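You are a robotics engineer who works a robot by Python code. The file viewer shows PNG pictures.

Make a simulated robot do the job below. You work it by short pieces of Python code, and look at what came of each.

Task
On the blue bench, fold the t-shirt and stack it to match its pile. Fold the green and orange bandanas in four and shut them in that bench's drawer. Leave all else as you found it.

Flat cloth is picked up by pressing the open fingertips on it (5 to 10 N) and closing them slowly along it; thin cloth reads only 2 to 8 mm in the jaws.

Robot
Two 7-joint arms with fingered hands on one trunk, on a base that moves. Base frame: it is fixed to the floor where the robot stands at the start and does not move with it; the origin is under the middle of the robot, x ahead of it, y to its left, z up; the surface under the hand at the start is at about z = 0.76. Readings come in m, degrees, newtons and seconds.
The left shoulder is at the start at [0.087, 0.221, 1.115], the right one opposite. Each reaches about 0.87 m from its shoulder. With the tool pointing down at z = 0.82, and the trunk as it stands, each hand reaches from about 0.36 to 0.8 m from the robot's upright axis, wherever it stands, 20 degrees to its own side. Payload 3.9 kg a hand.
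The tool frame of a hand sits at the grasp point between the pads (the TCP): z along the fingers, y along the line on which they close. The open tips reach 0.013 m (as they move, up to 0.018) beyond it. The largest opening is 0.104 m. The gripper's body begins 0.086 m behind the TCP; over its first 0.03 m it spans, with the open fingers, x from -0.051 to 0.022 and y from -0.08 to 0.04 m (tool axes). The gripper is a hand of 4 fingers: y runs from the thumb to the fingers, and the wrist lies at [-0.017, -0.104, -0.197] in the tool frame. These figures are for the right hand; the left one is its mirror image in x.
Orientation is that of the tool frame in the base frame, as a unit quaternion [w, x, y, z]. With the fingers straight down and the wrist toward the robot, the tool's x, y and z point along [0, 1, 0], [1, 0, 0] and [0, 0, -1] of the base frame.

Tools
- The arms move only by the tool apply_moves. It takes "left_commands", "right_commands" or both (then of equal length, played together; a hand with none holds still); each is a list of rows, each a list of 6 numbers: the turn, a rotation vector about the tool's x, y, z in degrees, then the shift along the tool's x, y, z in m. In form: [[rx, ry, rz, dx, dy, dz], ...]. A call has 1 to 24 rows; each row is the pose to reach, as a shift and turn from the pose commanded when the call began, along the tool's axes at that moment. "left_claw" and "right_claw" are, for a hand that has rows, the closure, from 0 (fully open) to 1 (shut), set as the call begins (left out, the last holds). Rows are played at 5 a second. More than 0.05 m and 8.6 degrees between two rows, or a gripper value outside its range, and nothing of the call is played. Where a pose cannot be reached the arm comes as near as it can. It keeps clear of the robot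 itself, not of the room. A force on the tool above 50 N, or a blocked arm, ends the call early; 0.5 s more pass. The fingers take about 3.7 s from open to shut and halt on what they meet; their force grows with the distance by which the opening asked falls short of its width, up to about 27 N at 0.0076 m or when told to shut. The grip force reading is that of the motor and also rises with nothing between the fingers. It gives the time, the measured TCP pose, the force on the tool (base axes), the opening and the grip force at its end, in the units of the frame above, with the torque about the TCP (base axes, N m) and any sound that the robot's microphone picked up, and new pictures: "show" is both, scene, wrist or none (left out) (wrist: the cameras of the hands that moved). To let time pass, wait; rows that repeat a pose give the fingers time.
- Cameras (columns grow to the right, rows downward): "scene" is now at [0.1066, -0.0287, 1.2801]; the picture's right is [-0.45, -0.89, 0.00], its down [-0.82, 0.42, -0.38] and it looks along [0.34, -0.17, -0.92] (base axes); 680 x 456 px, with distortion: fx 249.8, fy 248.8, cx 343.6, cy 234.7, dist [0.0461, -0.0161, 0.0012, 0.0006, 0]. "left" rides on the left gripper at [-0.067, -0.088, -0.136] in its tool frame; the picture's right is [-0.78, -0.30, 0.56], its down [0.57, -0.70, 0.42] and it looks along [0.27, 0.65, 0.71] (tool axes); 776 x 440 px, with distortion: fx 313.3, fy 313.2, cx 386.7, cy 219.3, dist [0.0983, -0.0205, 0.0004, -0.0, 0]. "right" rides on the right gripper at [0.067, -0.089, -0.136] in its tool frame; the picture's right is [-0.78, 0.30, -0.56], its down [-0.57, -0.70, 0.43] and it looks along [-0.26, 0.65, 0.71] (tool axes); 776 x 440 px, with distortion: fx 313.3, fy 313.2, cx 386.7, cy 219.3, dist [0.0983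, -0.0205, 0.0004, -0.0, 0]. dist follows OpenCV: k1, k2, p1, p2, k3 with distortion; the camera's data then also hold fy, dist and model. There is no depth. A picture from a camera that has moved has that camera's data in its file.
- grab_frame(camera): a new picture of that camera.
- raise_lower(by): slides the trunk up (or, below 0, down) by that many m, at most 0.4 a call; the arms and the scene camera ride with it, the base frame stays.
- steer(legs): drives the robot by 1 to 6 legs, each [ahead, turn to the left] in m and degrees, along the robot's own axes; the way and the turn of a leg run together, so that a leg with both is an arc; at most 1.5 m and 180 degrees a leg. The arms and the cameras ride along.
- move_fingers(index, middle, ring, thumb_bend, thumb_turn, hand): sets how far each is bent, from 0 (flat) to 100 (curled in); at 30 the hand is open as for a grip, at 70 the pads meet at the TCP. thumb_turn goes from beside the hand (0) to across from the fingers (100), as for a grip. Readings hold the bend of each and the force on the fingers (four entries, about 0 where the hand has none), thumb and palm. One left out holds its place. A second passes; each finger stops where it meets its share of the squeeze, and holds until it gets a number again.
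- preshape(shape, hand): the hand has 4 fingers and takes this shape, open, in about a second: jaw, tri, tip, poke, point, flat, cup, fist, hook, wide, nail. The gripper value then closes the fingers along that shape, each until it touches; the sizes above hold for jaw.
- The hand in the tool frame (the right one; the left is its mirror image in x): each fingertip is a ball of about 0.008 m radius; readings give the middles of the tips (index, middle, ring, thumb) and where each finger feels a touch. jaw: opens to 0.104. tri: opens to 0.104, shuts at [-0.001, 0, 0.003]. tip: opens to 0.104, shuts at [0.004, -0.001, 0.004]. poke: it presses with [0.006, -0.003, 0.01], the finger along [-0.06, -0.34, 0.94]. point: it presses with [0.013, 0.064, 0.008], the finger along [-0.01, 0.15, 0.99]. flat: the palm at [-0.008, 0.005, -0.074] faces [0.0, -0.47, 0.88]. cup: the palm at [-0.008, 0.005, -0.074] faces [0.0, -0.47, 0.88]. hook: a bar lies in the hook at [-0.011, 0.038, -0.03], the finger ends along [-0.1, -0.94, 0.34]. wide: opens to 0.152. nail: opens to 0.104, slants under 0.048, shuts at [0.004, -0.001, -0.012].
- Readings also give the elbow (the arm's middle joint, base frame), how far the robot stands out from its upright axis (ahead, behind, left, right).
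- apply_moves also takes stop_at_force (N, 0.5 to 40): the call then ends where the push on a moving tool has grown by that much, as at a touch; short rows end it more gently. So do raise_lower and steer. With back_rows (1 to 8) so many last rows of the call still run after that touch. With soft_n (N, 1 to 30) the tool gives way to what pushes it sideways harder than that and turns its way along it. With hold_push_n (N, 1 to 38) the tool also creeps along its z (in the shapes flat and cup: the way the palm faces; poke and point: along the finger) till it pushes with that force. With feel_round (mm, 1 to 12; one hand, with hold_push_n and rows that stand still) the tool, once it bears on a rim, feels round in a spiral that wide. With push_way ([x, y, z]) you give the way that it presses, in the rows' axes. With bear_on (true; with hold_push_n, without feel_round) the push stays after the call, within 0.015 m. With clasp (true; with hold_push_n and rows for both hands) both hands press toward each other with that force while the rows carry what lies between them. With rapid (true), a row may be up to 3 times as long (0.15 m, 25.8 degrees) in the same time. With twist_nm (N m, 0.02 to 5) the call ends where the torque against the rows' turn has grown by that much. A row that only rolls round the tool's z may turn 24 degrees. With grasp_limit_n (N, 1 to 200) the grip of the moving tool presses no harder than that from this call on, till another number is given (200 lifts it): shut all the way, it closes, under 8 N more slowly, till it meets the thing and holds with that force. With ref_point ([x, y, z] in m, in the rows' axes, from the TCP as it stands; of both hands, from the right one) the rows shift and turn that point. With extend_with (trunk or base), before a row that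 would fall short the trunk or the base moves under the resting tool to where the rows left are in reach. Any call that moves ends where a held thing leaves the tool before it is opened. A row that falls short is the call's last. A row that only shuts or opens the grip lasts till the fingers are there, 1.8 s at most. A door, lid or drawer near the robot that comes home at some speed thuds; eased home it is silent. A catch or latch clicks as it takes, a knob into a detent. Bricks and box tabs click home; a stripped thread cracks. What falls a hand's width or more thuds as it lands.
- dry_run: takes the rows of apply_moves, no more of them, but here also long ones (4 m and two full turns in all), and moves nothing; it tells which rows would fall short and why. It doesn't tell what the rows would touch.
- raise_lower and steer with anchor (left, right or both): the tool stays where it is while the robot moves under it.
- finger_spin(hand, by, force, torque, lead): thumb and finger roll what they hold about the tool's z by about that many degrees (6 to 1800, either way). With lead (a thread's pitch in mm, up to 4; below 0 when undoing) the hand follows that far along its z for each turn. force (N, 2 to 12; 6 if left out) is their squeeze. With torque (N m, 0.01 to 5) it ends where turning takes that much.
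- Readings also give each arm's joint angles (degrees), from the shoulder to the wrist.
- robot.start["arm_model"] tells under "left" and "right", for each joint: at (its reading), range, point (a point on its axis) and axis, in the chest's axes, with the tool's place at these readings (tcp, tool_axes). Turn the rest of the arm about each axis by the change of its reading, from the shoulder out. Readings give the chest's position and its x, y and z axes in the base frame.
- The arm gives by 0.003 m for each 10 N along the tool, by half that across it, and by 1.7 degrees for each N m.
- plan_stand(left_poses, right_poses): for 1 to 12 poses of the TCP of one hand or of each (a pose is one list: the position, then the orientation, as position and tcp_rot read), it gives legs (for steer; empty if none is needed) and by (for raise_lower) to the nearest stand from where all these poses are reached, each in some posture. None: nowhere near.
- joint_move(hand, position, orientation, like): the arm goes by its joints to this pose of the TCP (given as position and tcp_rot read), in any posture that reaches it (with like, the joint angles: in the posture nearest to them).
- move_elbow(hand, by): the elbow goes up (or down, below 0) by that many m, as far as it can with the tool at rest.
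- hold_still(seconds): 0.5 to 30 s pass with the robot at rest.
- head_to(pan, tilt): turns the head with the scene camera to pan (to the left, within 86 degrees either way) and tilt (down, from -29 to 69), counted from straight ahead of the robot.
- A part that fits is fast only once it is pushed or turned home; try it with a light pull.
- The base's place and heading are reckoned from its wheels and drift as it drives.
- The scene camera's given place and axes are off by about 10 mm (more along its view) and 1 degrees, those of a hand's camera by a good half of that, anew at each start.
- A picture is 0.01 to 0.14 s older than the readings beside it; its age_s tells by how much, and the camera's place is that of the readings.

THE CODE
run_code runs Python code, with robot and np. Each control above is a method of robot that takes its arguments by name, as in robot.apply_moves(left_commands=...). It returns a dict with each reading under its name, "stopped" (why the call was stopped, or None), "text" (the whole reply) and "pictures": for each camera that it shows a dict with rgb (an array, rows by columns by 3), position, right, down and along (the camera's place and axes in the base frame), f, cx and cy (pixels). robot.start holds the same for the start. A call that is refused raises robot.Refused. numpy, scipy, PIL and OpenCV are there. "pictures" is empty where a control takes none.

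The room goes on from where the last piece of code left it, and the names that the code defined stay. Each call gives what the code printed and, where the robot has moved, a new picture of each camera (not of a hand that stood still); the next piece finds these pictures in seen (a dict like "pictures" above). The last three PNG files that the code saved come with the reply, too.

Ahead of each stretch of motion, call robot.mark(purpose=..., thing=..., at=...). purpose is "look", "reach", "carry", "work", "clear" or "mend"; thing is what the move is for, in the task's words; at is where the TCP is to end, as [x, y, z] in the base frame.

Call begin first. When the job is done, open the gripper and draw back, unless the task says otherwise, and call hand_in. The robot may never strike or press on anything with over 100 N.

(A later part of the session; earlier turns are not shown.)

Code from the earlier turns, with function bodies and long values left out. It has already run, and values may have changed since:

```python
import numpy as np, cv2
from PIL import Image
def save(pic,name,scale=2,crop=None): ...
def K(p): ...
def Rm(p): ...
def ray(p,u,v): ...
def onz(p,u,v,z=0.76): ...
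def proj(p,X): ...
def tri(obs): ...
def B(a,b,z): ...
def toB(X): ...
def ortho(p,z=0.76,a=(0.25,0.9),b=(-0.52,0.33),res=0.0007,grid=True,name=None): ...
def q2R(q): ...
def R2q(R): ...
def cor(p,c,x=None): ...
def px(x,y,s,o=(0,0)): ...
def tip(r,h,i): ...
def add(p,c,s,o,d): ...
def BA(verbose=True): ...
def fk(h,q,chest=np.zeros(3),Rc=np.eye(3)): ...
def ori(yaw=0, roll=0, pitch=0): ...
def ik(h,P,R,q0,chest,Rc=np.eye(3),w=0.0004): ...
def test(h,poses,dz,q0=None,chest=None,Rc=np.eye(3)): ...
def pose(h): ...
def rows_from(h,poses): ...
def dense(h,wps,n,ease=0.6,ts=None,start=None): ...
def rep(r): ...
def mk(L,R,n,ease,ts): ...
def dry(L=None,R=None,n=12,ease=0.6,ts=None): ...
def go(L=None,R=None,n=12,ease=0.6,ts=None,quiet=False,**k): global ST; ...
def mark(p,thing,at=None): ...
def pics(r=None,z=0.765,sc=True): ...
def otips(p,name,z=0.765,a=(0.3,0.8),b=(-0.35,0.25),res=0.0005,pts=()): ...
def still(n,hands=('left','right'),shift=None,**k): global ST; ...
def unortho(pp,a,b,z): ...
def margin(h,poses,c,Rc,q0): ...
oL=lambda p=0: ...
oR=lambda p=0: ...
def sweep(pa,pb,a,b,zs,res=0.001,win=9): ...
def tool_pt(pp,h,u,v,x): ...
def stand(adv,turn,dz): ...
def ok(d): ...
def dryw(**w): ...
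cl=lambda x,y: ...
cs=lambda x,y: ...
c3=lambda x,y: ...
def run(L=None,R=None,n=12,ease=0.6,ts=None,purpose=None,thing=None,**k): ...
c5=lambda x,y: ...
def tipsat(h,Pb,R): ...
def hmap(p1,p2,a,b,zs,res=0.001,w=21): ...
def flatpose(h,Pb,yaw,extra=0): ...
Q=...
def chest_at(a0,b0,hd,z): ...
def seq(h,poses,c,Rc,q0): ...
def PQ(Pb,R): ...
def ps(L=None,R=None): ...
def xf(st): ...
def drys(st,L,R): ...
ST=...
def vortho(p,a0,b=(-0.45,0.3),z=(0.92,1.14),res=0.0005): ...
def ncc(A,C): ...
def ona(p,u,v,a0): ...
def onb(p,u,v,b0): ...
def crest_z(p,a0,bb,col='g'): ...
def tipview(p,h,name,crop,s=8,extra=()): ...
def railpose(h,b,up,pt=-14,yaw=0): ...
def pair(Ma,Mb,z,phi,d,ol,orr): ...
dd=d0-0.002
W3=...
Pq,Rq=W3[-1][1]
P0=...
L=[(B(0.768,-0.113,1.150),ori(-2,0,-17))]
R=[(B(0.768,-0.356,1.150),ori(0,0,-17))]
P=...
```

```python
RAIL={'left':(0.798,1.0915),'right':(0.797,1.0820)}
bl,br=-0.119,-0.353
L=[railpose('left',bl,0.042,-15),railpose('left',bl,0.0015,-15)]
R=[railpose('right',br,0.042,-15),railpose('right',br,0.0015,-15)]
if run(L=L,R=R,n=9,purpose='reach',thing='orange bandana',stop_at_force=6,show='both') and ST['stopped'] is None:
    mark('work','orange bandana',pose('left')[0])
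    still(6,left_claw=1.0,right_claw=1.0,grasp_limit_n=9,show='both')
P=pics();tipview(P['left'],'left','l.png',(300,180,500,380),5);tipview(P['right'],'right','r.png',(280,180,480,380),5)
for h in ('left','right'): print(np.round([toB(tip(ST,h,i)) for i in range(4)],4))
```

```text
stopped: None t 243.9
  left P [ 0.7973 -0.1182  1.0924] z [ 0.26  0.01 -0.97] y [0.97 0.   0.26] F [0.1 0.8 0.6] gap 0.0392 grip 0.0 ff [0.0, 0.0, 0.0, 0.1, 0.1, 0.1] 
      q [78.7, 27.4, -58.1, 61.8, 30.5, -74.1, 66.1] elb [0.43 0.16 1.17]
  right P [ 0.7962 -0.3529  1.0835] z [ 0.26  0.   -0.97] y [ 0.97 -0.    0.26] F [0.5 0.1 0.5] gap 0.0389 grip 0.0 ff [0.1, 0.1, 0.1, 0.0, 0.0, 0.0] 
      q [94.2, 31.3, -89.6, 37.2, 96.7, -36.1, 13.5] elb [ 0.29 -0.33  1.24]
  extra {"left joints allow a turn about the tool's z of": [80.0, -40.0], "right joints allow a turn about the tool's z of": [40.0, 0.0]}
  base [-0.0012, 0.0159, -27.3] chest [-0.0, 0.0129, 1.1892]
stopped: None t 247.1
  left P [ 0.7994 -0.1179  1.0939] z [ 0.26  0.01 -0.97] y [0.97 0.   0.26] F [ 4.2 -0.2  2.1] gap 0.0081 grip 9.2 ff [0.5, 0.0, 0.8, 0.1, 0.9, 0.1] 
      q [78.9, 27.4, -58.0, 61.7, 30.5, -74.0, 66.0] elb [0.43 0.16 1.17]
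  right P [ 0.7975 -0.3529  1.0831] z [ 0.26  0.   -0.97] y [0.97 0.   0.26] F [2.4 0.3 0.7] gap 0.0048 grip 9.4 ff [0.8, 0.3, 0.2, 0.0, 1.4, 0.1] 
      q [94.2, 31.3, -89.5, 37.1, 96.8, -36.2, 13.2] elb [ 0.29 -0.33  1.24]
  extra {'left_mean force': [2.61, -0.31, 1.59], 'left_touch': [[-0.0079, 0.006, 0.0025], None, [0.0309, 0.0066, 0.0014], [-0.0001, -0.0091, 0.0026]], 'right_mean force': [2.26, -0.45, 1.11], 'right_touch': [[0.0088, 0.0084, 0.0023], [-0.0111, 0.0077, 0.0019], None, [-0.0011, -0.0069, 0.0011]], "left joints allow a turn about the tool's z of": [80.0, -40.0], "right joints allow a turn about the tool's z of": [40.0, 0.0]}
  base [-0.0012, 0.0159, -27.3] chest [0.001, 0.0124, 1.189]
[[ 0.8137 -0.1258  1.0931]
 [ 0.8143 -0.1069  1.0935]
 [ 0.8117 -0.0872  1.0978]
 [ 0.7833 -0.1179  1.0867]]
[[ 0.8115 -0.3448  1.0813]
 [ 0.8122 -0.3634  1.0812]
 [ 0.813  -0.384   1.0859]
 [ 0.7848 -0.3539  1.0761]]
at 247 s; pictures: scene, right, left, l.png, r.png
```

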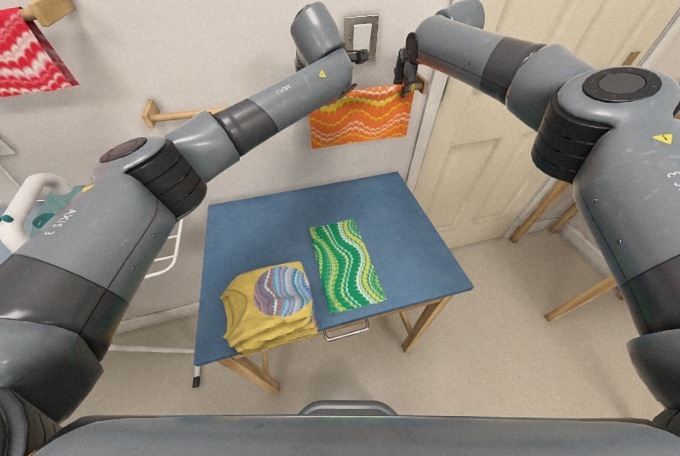

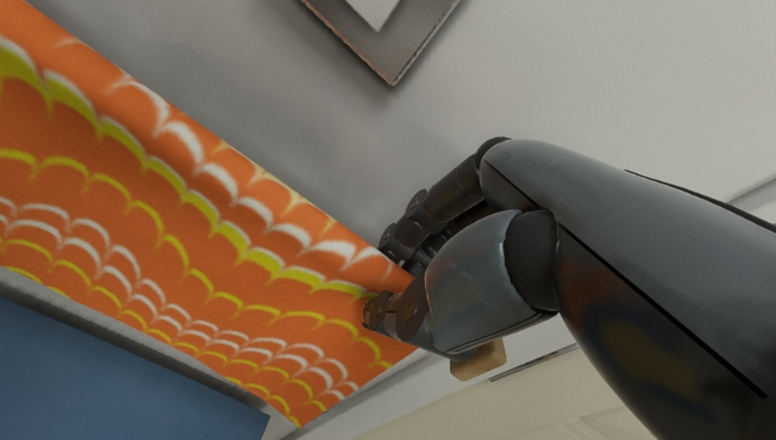

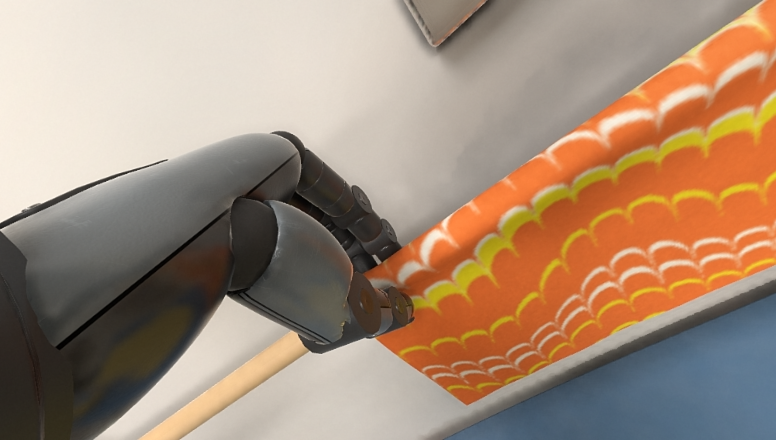

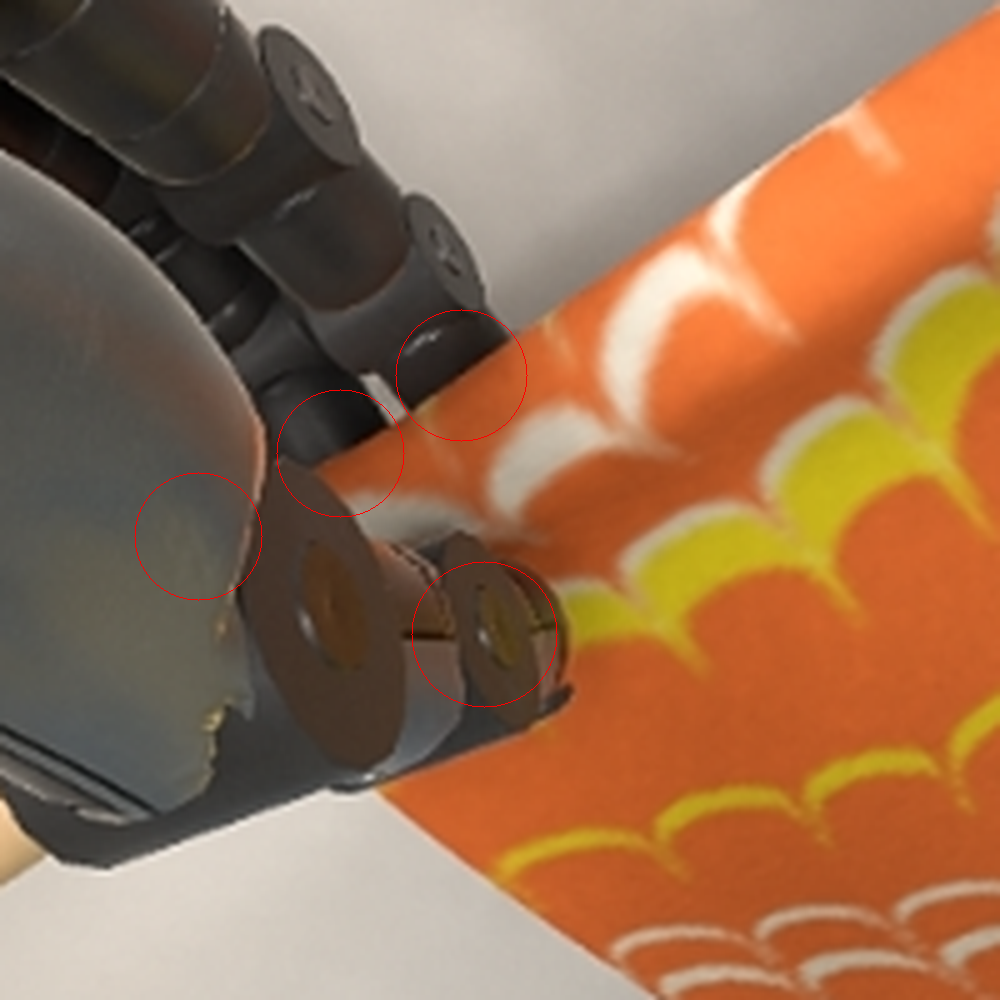

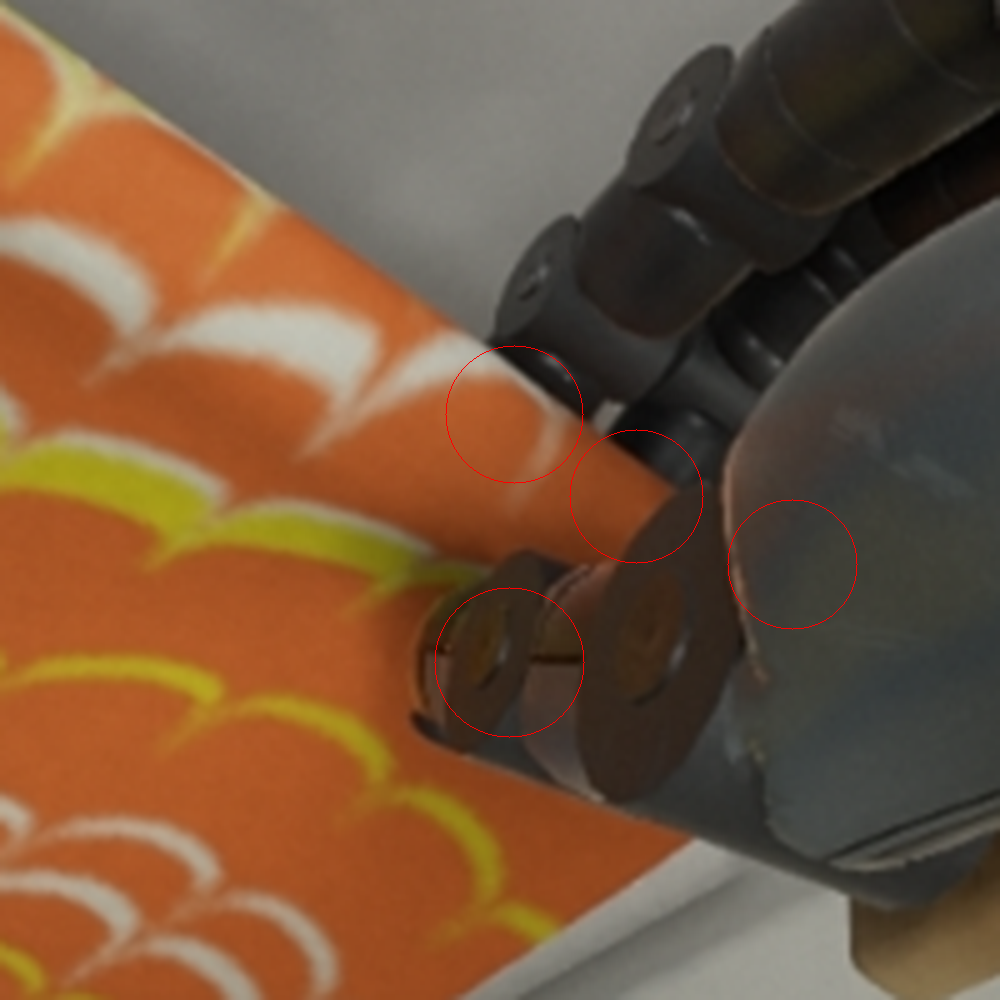

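```python
ax=-pose('left')[1][:,2]
mark('work','orange bandana',pose('left')[0]+ax*0.028)
still(13,shift={'left':ax*0.028+B(-0.002,0,0),'right':ax*0.028+B(-0.001,0,0)},left_claw=1.0,right_claw=1.0,show='both')
P=pics();tipview(P['left'],'left','l.png',(280,180,520,420),4);tipview(P['right'],'right','r.png',(260,180,500,420),4)
d0=np.linalg.norm(pose('left')[0]-pose('right')[0]);dd=d0-0.002;print(d0)
W1=[pair(0.76,-0.236,1.158,90,dd,(0,0,-20),(0,0,-20)),pair(0.695,-0.24,1.175,88,dd,(-3,0,-24),(-2,0,-24)),pair(0.64,-0.26,1.15,78,dd,(-14,0,-22),(-8,0,-20))]
W2=[pair(0.59,-0.31,1.09,60,dd,(-30,-6,-21),(-20,0,-14)),pair(0.545,-0.36,1.03,39,dd,(-46,-12,-20),(-33,0,-7)),pair(0.515,-0.40,0.975,18,dd,(-58,-17,-19),(-46,0,0)),pair(0.50,-0.42,0.925,0,dd,(-68,-21,-18),(-56,0,4))]
W3=[pair(0.50,-0.408,0.892,0,dd,(-70,-21,-18),(-57,-1,3)),pair(0.50,-0.362,0.868,0,dd,(-72,-21,-17),(-58,-4,2)),pair(0.50,-0.303,0.824,0,dd,(-75,-22,-15),(-60,-8,1)),pair(0.50,-0.248,0.785,0,dd,(-78,-22,-13),(-62,-12,0))]
A=W1+W2+W3
print(dryw(left=[w[0] for w in A],right=[w[1] for w in A]))
```

```text
stopped: None t 250.3
  left P [ 0.7885 -0.118   1.1199] z [ 0.26  0.01 -0.97] y [0.97 0.   0.26] F [0.3 0.2 0.1] gap 0.0008 grip 8.8 ff [0.0, 0.0, 0.1, 0.1, 0.0, 0.0] 
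      q [80.1, 28.4, -56.4, 64.3, 31.3, -77.4, 65.1] elb [0.43 0.16 1.18]
  right P [ 0.7878 -0.353   1.1099] z [ 0.25  0.   -0.97] y [ 0.97 -0.    0.25] F [0.3 0.5 0.4] gap 0.0028 grip 9.4 ff [0.1, 0.0, 0.0, 0.1, 0.0, 0.1] 
      q [97.6, 35.8, -93.1, 43.8, 97.8, -36.6, 17.1] elb [ 0.28 -0.34  1.26]
  extra {"left joints allow a turn about the tool's z of": [80.0, -40.0], "right joints allow a turn about the tool's z of": [50.0, 0.0]}
  base [-0.0012, 0.0159, -27.3] chest [0.0004, 0.0126, 1.1896]
0.23531189940162403
every row is in reach
True
at 251 s; pictures: scene, right, left, l.png, r.png
```

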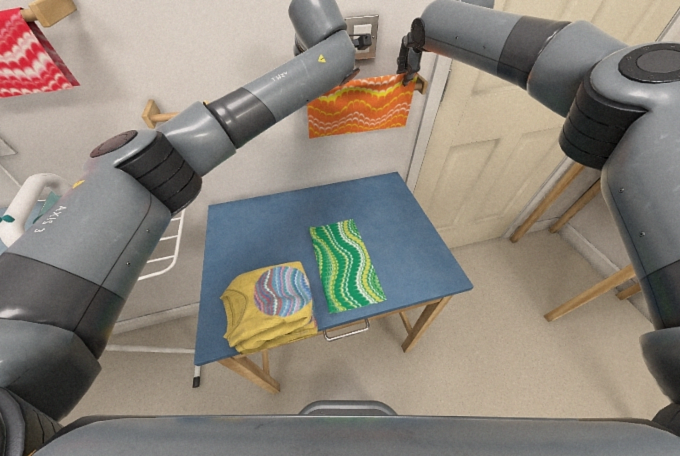

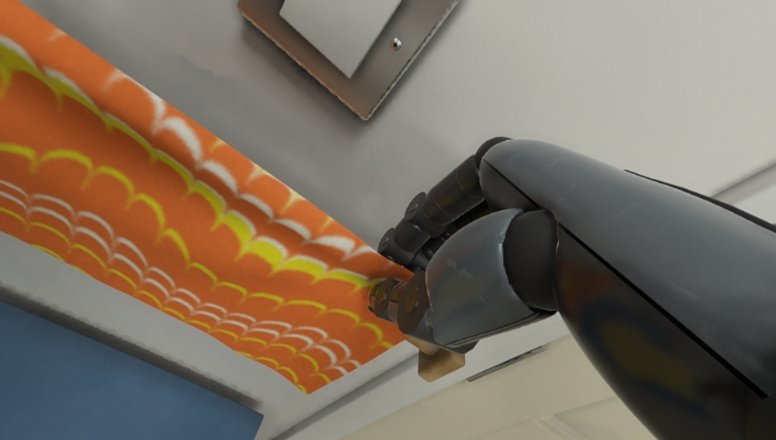

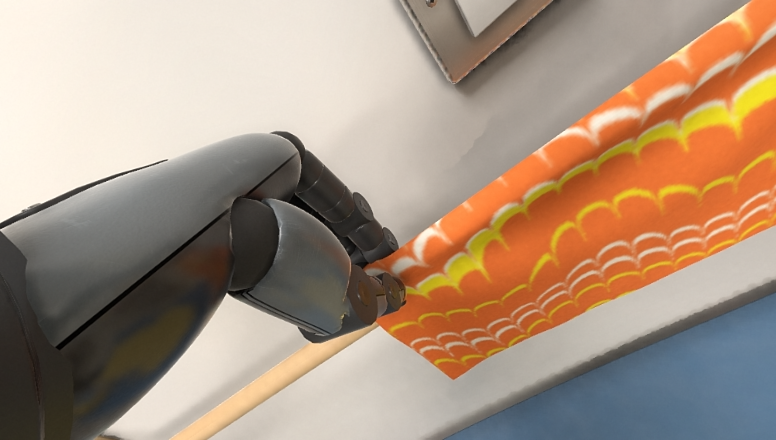

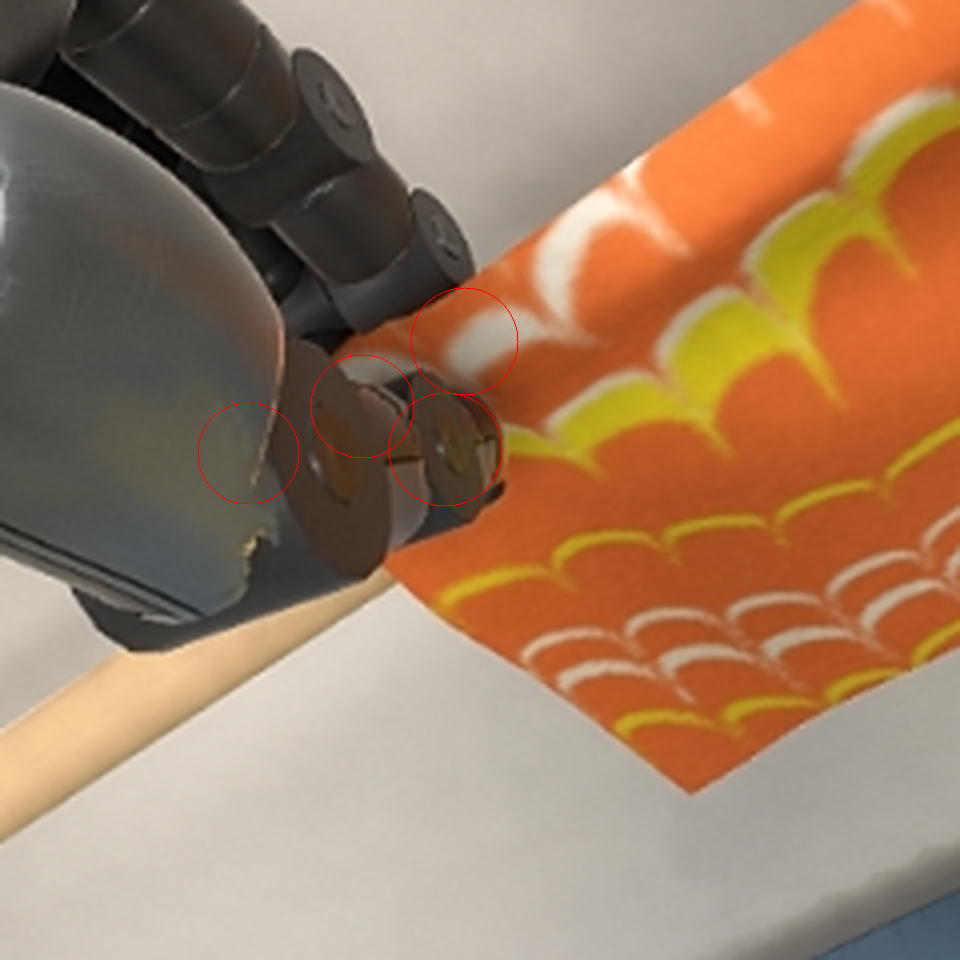

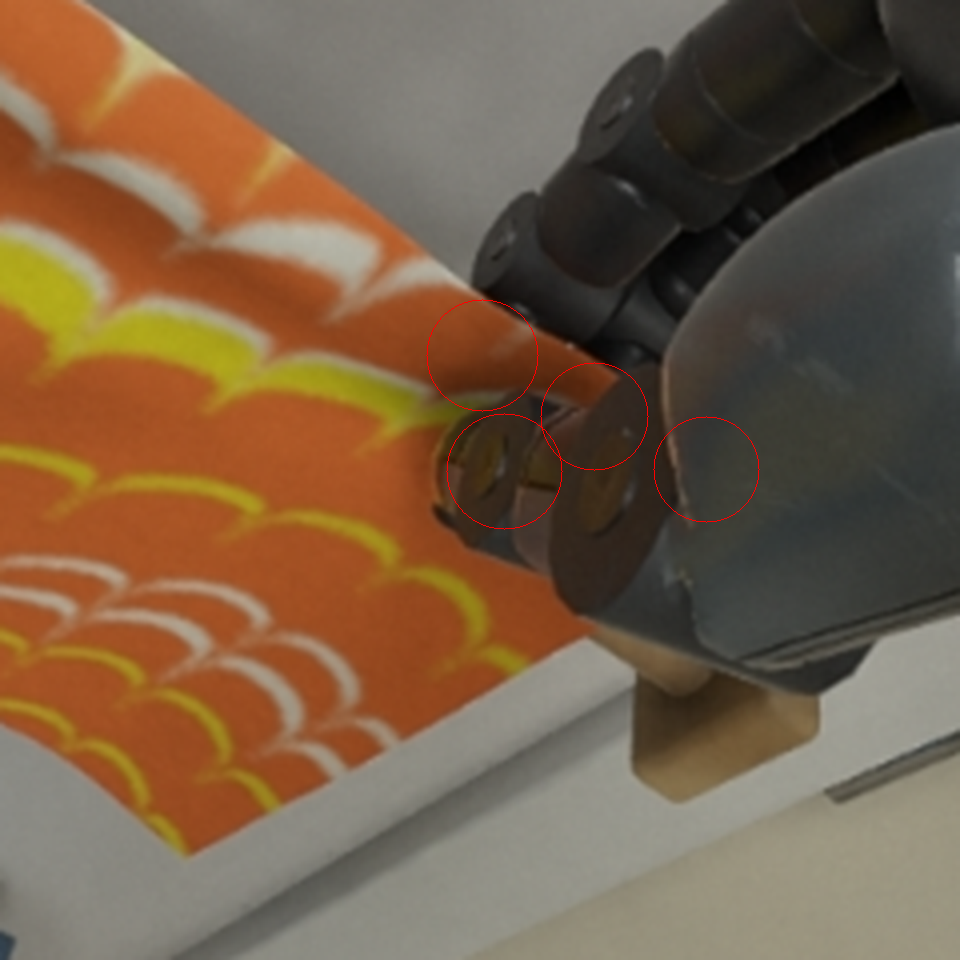

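```python
if run(L=[w[0] for w in W1],R=[w[1] for w in W1],n=12,ease=0.6,purpose='carry',thing='orange bandana',left_claw=1.0,right_claw=1.0,grasp_limit_n=200):
    if ST['stopped'] is None and min(ST['left_gripper_force'],ST['right_gripper_force'])>15:
        tsl=np.cumsum([0.11,0.11,0.10,0.08]);tsl/=tsl[-1]
        if run(L=[w[0] for w in W2],R=[w[1] for w in W2],n=20,ease=0.6,ts=tsl,purpose='carry',thing='orange bandana',show='both'):
            P=pics();save(P['scene'],'s2.png',2)
```

```text
stopped: None t 253.9
  left P [ 0.6643 -0.1465  1.1507] z [ 0.38 -0.01 -0.93] y [ 0.9  -0.24  0.37] F [0.2 0.1 0.5] gap 0.0 grip 26.9 ff [0.0, 0.0, 0.0, 0.0, 0.0, 0.0] 
      q [74.5, 37.8, -56.2, 99.4, 27.1, -87.5, 67.4] elb [0.43 0.22 1.17]
  right P [ 0.6154 -0.3734  1.15  ] z [ 0.35 -0.01 -0.94] y [ 0.93 -0.14  0.34] F [0.8 0.9 0.3] gap 0.0003 grip 27.2 ff [0.0, 0.0, 0.1, 0.1, 0.0, 0.0] 
      q [105.8, 80.8, -103.6, 109.3, 57.1, -36.2, 68.6] elb [ 0.11 -0.48  1.32]
  extra {"left joints allow a turn about the tool's z of": [140.0, -50.0], "right joints allow a turn about the tool's z of": [150.0, -20.0]}
  base [-0.0012, 0.0159, -27.3] chest [0.0005, 0.0126, 1.1901]
stopped: None t 258.5
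  left P [ 0.6165 -0.4192  0.9244] z [ 0.29 -0.36 -0.89] y [ 0.25 -0.87  0.43] F [-0.3  0.5  0.2] gap 0.0 grip 26.6 ff [0.1, 0.1, 0.0, 0.0, 0.0, 0.1] 
      q [76.9, 1.4, -81.3, 44.1, 47.8, -13.9, 26.5] elb [0.37 0.05 1.12]
  right P [ 0.383  -0.4196  0.9256] z [-0.07 -0.   -1.  ] y [ 0.56 -0.83 -0.04] F [1.  0.  0.2] gap 0.0003 grip 27.6 ff [0.1, 0.0, 0.0, 0.1, 0.1, 0.0] 
      q [93.1, 92.5, -117.5, 136.9, 45.5, -72.2, 115.3] elb [ 0.05 -0.5   1.28]
  extra {"left joints allow a turn about the tool's z of": [0.0, -40.0], "right joints allow a turn about the tool's z of": [70.0, -70.0]}
  base [-0.0012, 0.0159, -27.3] chest [0.0004, 0.0124, 1.1893]
at 259 s; pictures: scene, right, left, s2.png
```

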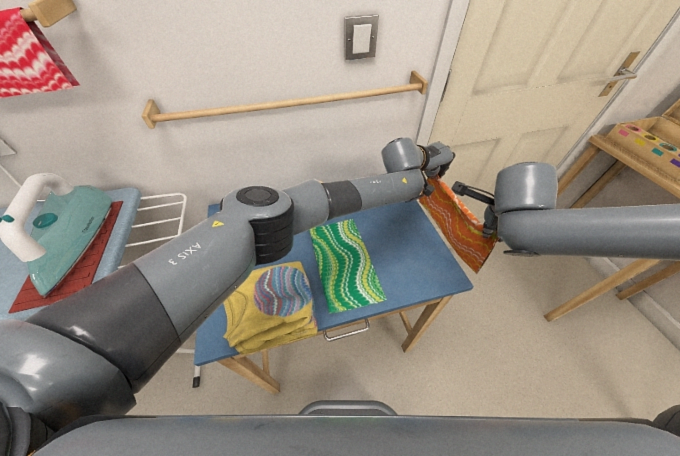

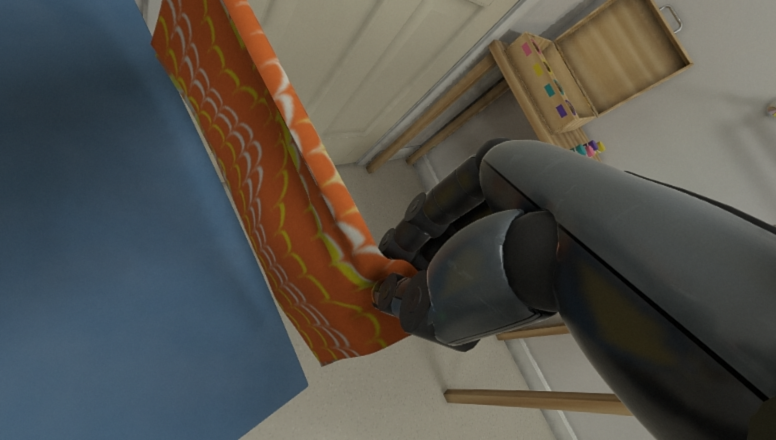

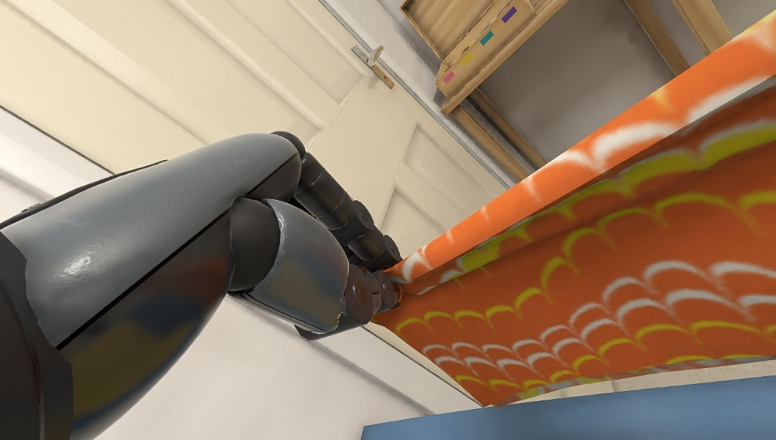

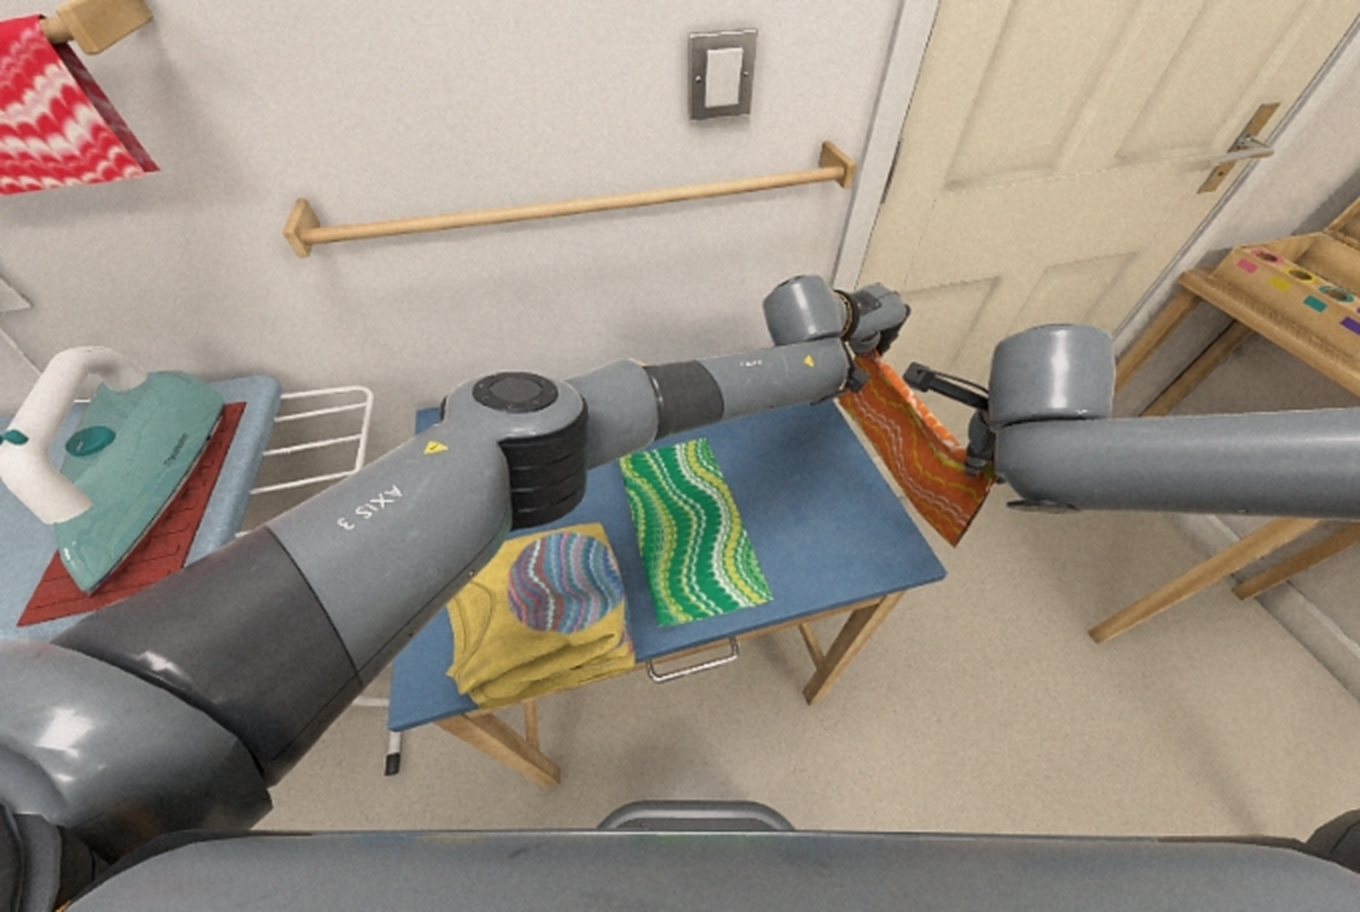

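```python
if run(L=[w[0] for w in W3],R=[w[1] for w in W3],n=17,ease=0.5,purpose='carry',thing='orange bandana',show='both'):
    P=pics();save(P['scene'],'s.png',4,crop=(290,150,510,330));save(P['left'],'l.png',2);save(P['right'],'r.png',2)
```

```text
stopped: None t 263.2
  left P [ 0.6153 -0.248   0.7845] z [ 0.2  -0.37 -0.91] y [ 0.13 -0.91  0.4 ] F [0.9 0.3 0.2] gap 0.0 grip 26.5 ff [0.0, 0.0, 0.0, 0.0, 0.0, 0.0] 
      q [64.0, 26.7, -94.1, 65.9, 47.0, 3.8, 21.8] elb [0.41 0.19 1.08]
  right P [ 0.3832 -0.2461  0.7858] z [ 0.   -0.2  -0.98] y [ 0.47 -0.87  0.18] F [-0.3 -0.2  0.3] gap 0.0003 grip 26.7 ff [0.1, 0.0, 0.0, 0.0, 0.0, 0.0] 
      q [76.5, 42.5, -116.4, 122.8, 40.4, -99.9, 156.3] elb [ 0.25 -0.41  1.16]
  extra {"left joints allow a turn about the tool's z of": [40.0, -30.0], "right joints allow a turn about the tool's z of": [30.0, -360.0]}
  base [-0.0012, 0.0159, -27.3] chest [0.0001, 0.0129, 1.1888]
at 263 s; pictures: scene, right, left, s.png, l.png, r.png
```

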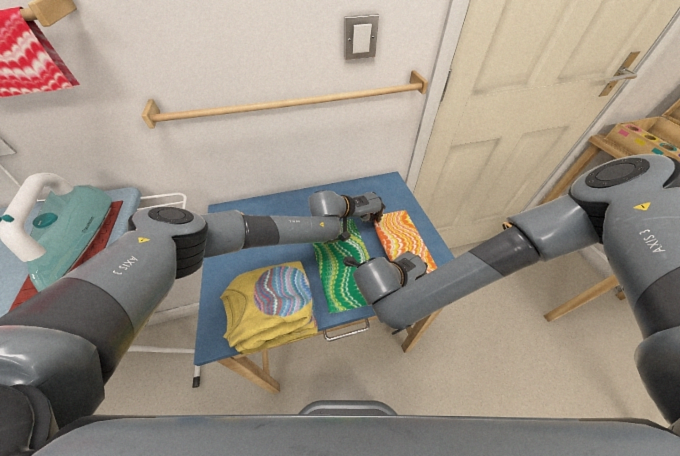

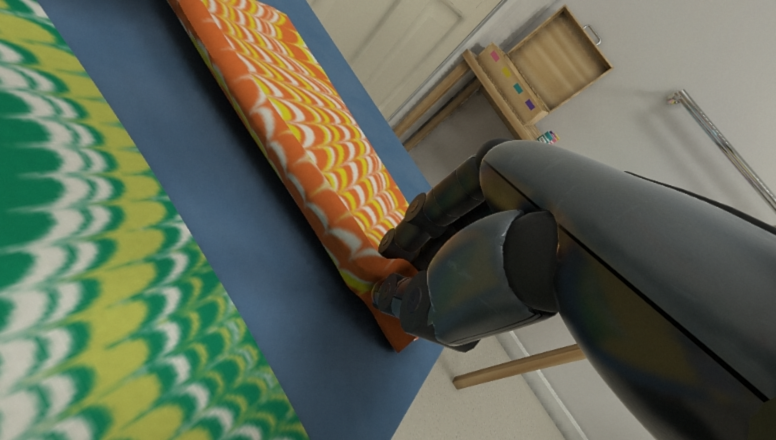

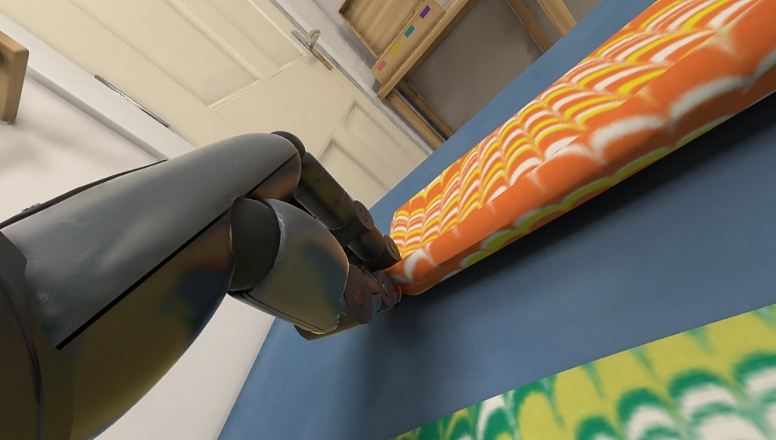

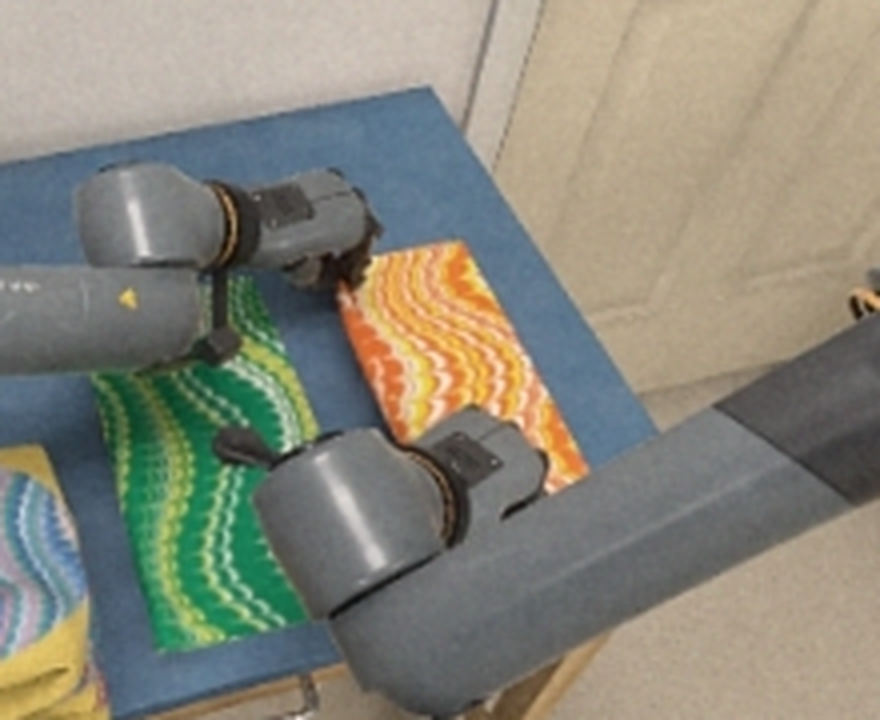

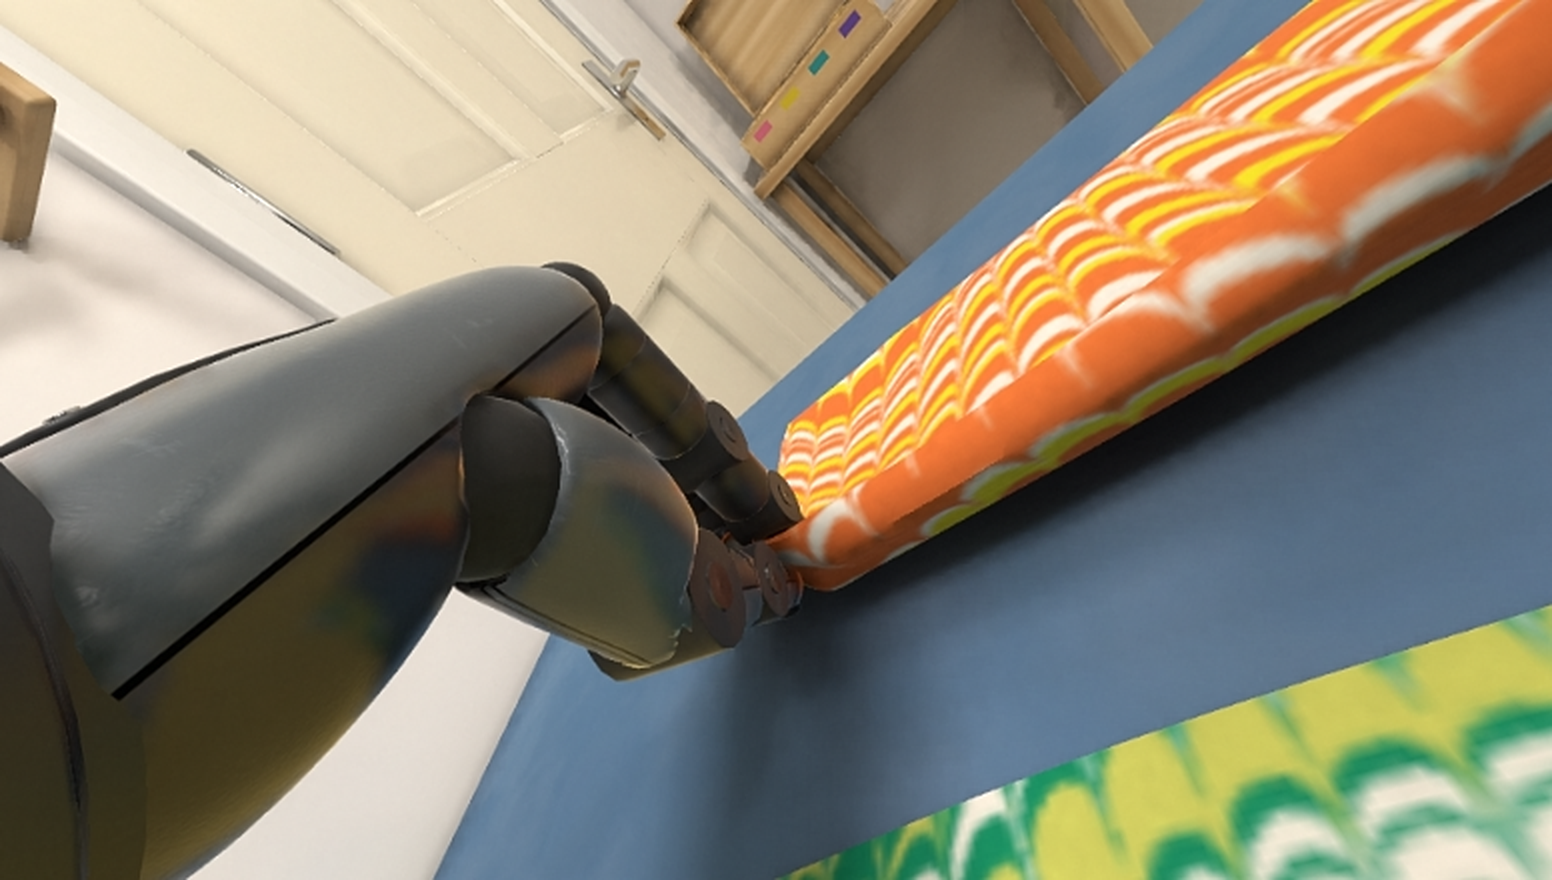

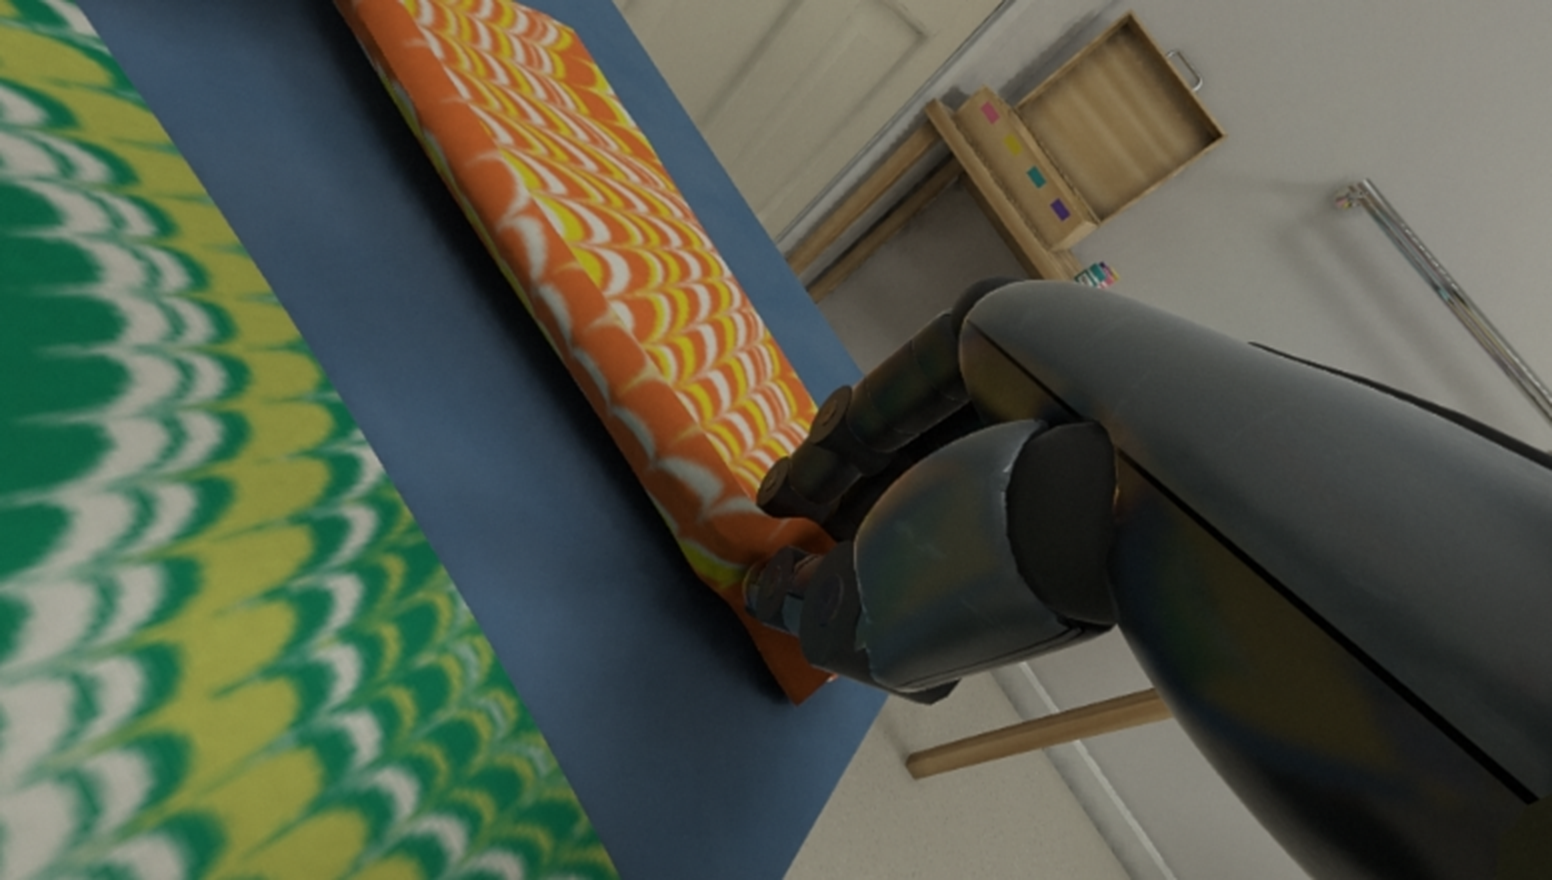

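```python
ims=[ortho(p,z=0.0,a=(-1.6,0.9),b=(-1.4,1.0),res=0.004,grid=False) for p in (Q['left'],P['scene'],P['right'])]
for im in ims:
    for t in np.arange(-1.5,0.9,0.5):
        i=int((0.9-t)/.004);cv2.line(im,(0,i),(600,i),(255,255,255),1);cv2.putText(im,'%.1f'%t,(2,i-2),0,.45,(255,0,0),1)
    for t in np.arange(-1,1.0,0.5):
        j=int((1.0-t)/.004);cv2.line(im,(j,0),(j,700),(255,255,255),1);cv2.putText(im,'%.1f'%t,(j+2,12),0,.45,(255,0,0),1)
Image.fromarray(np.hstack(ims)).save('f.png')
save(Q['left'],'q.png',2)
```

```text
at 263 s; pictures: f.png, q.png
```

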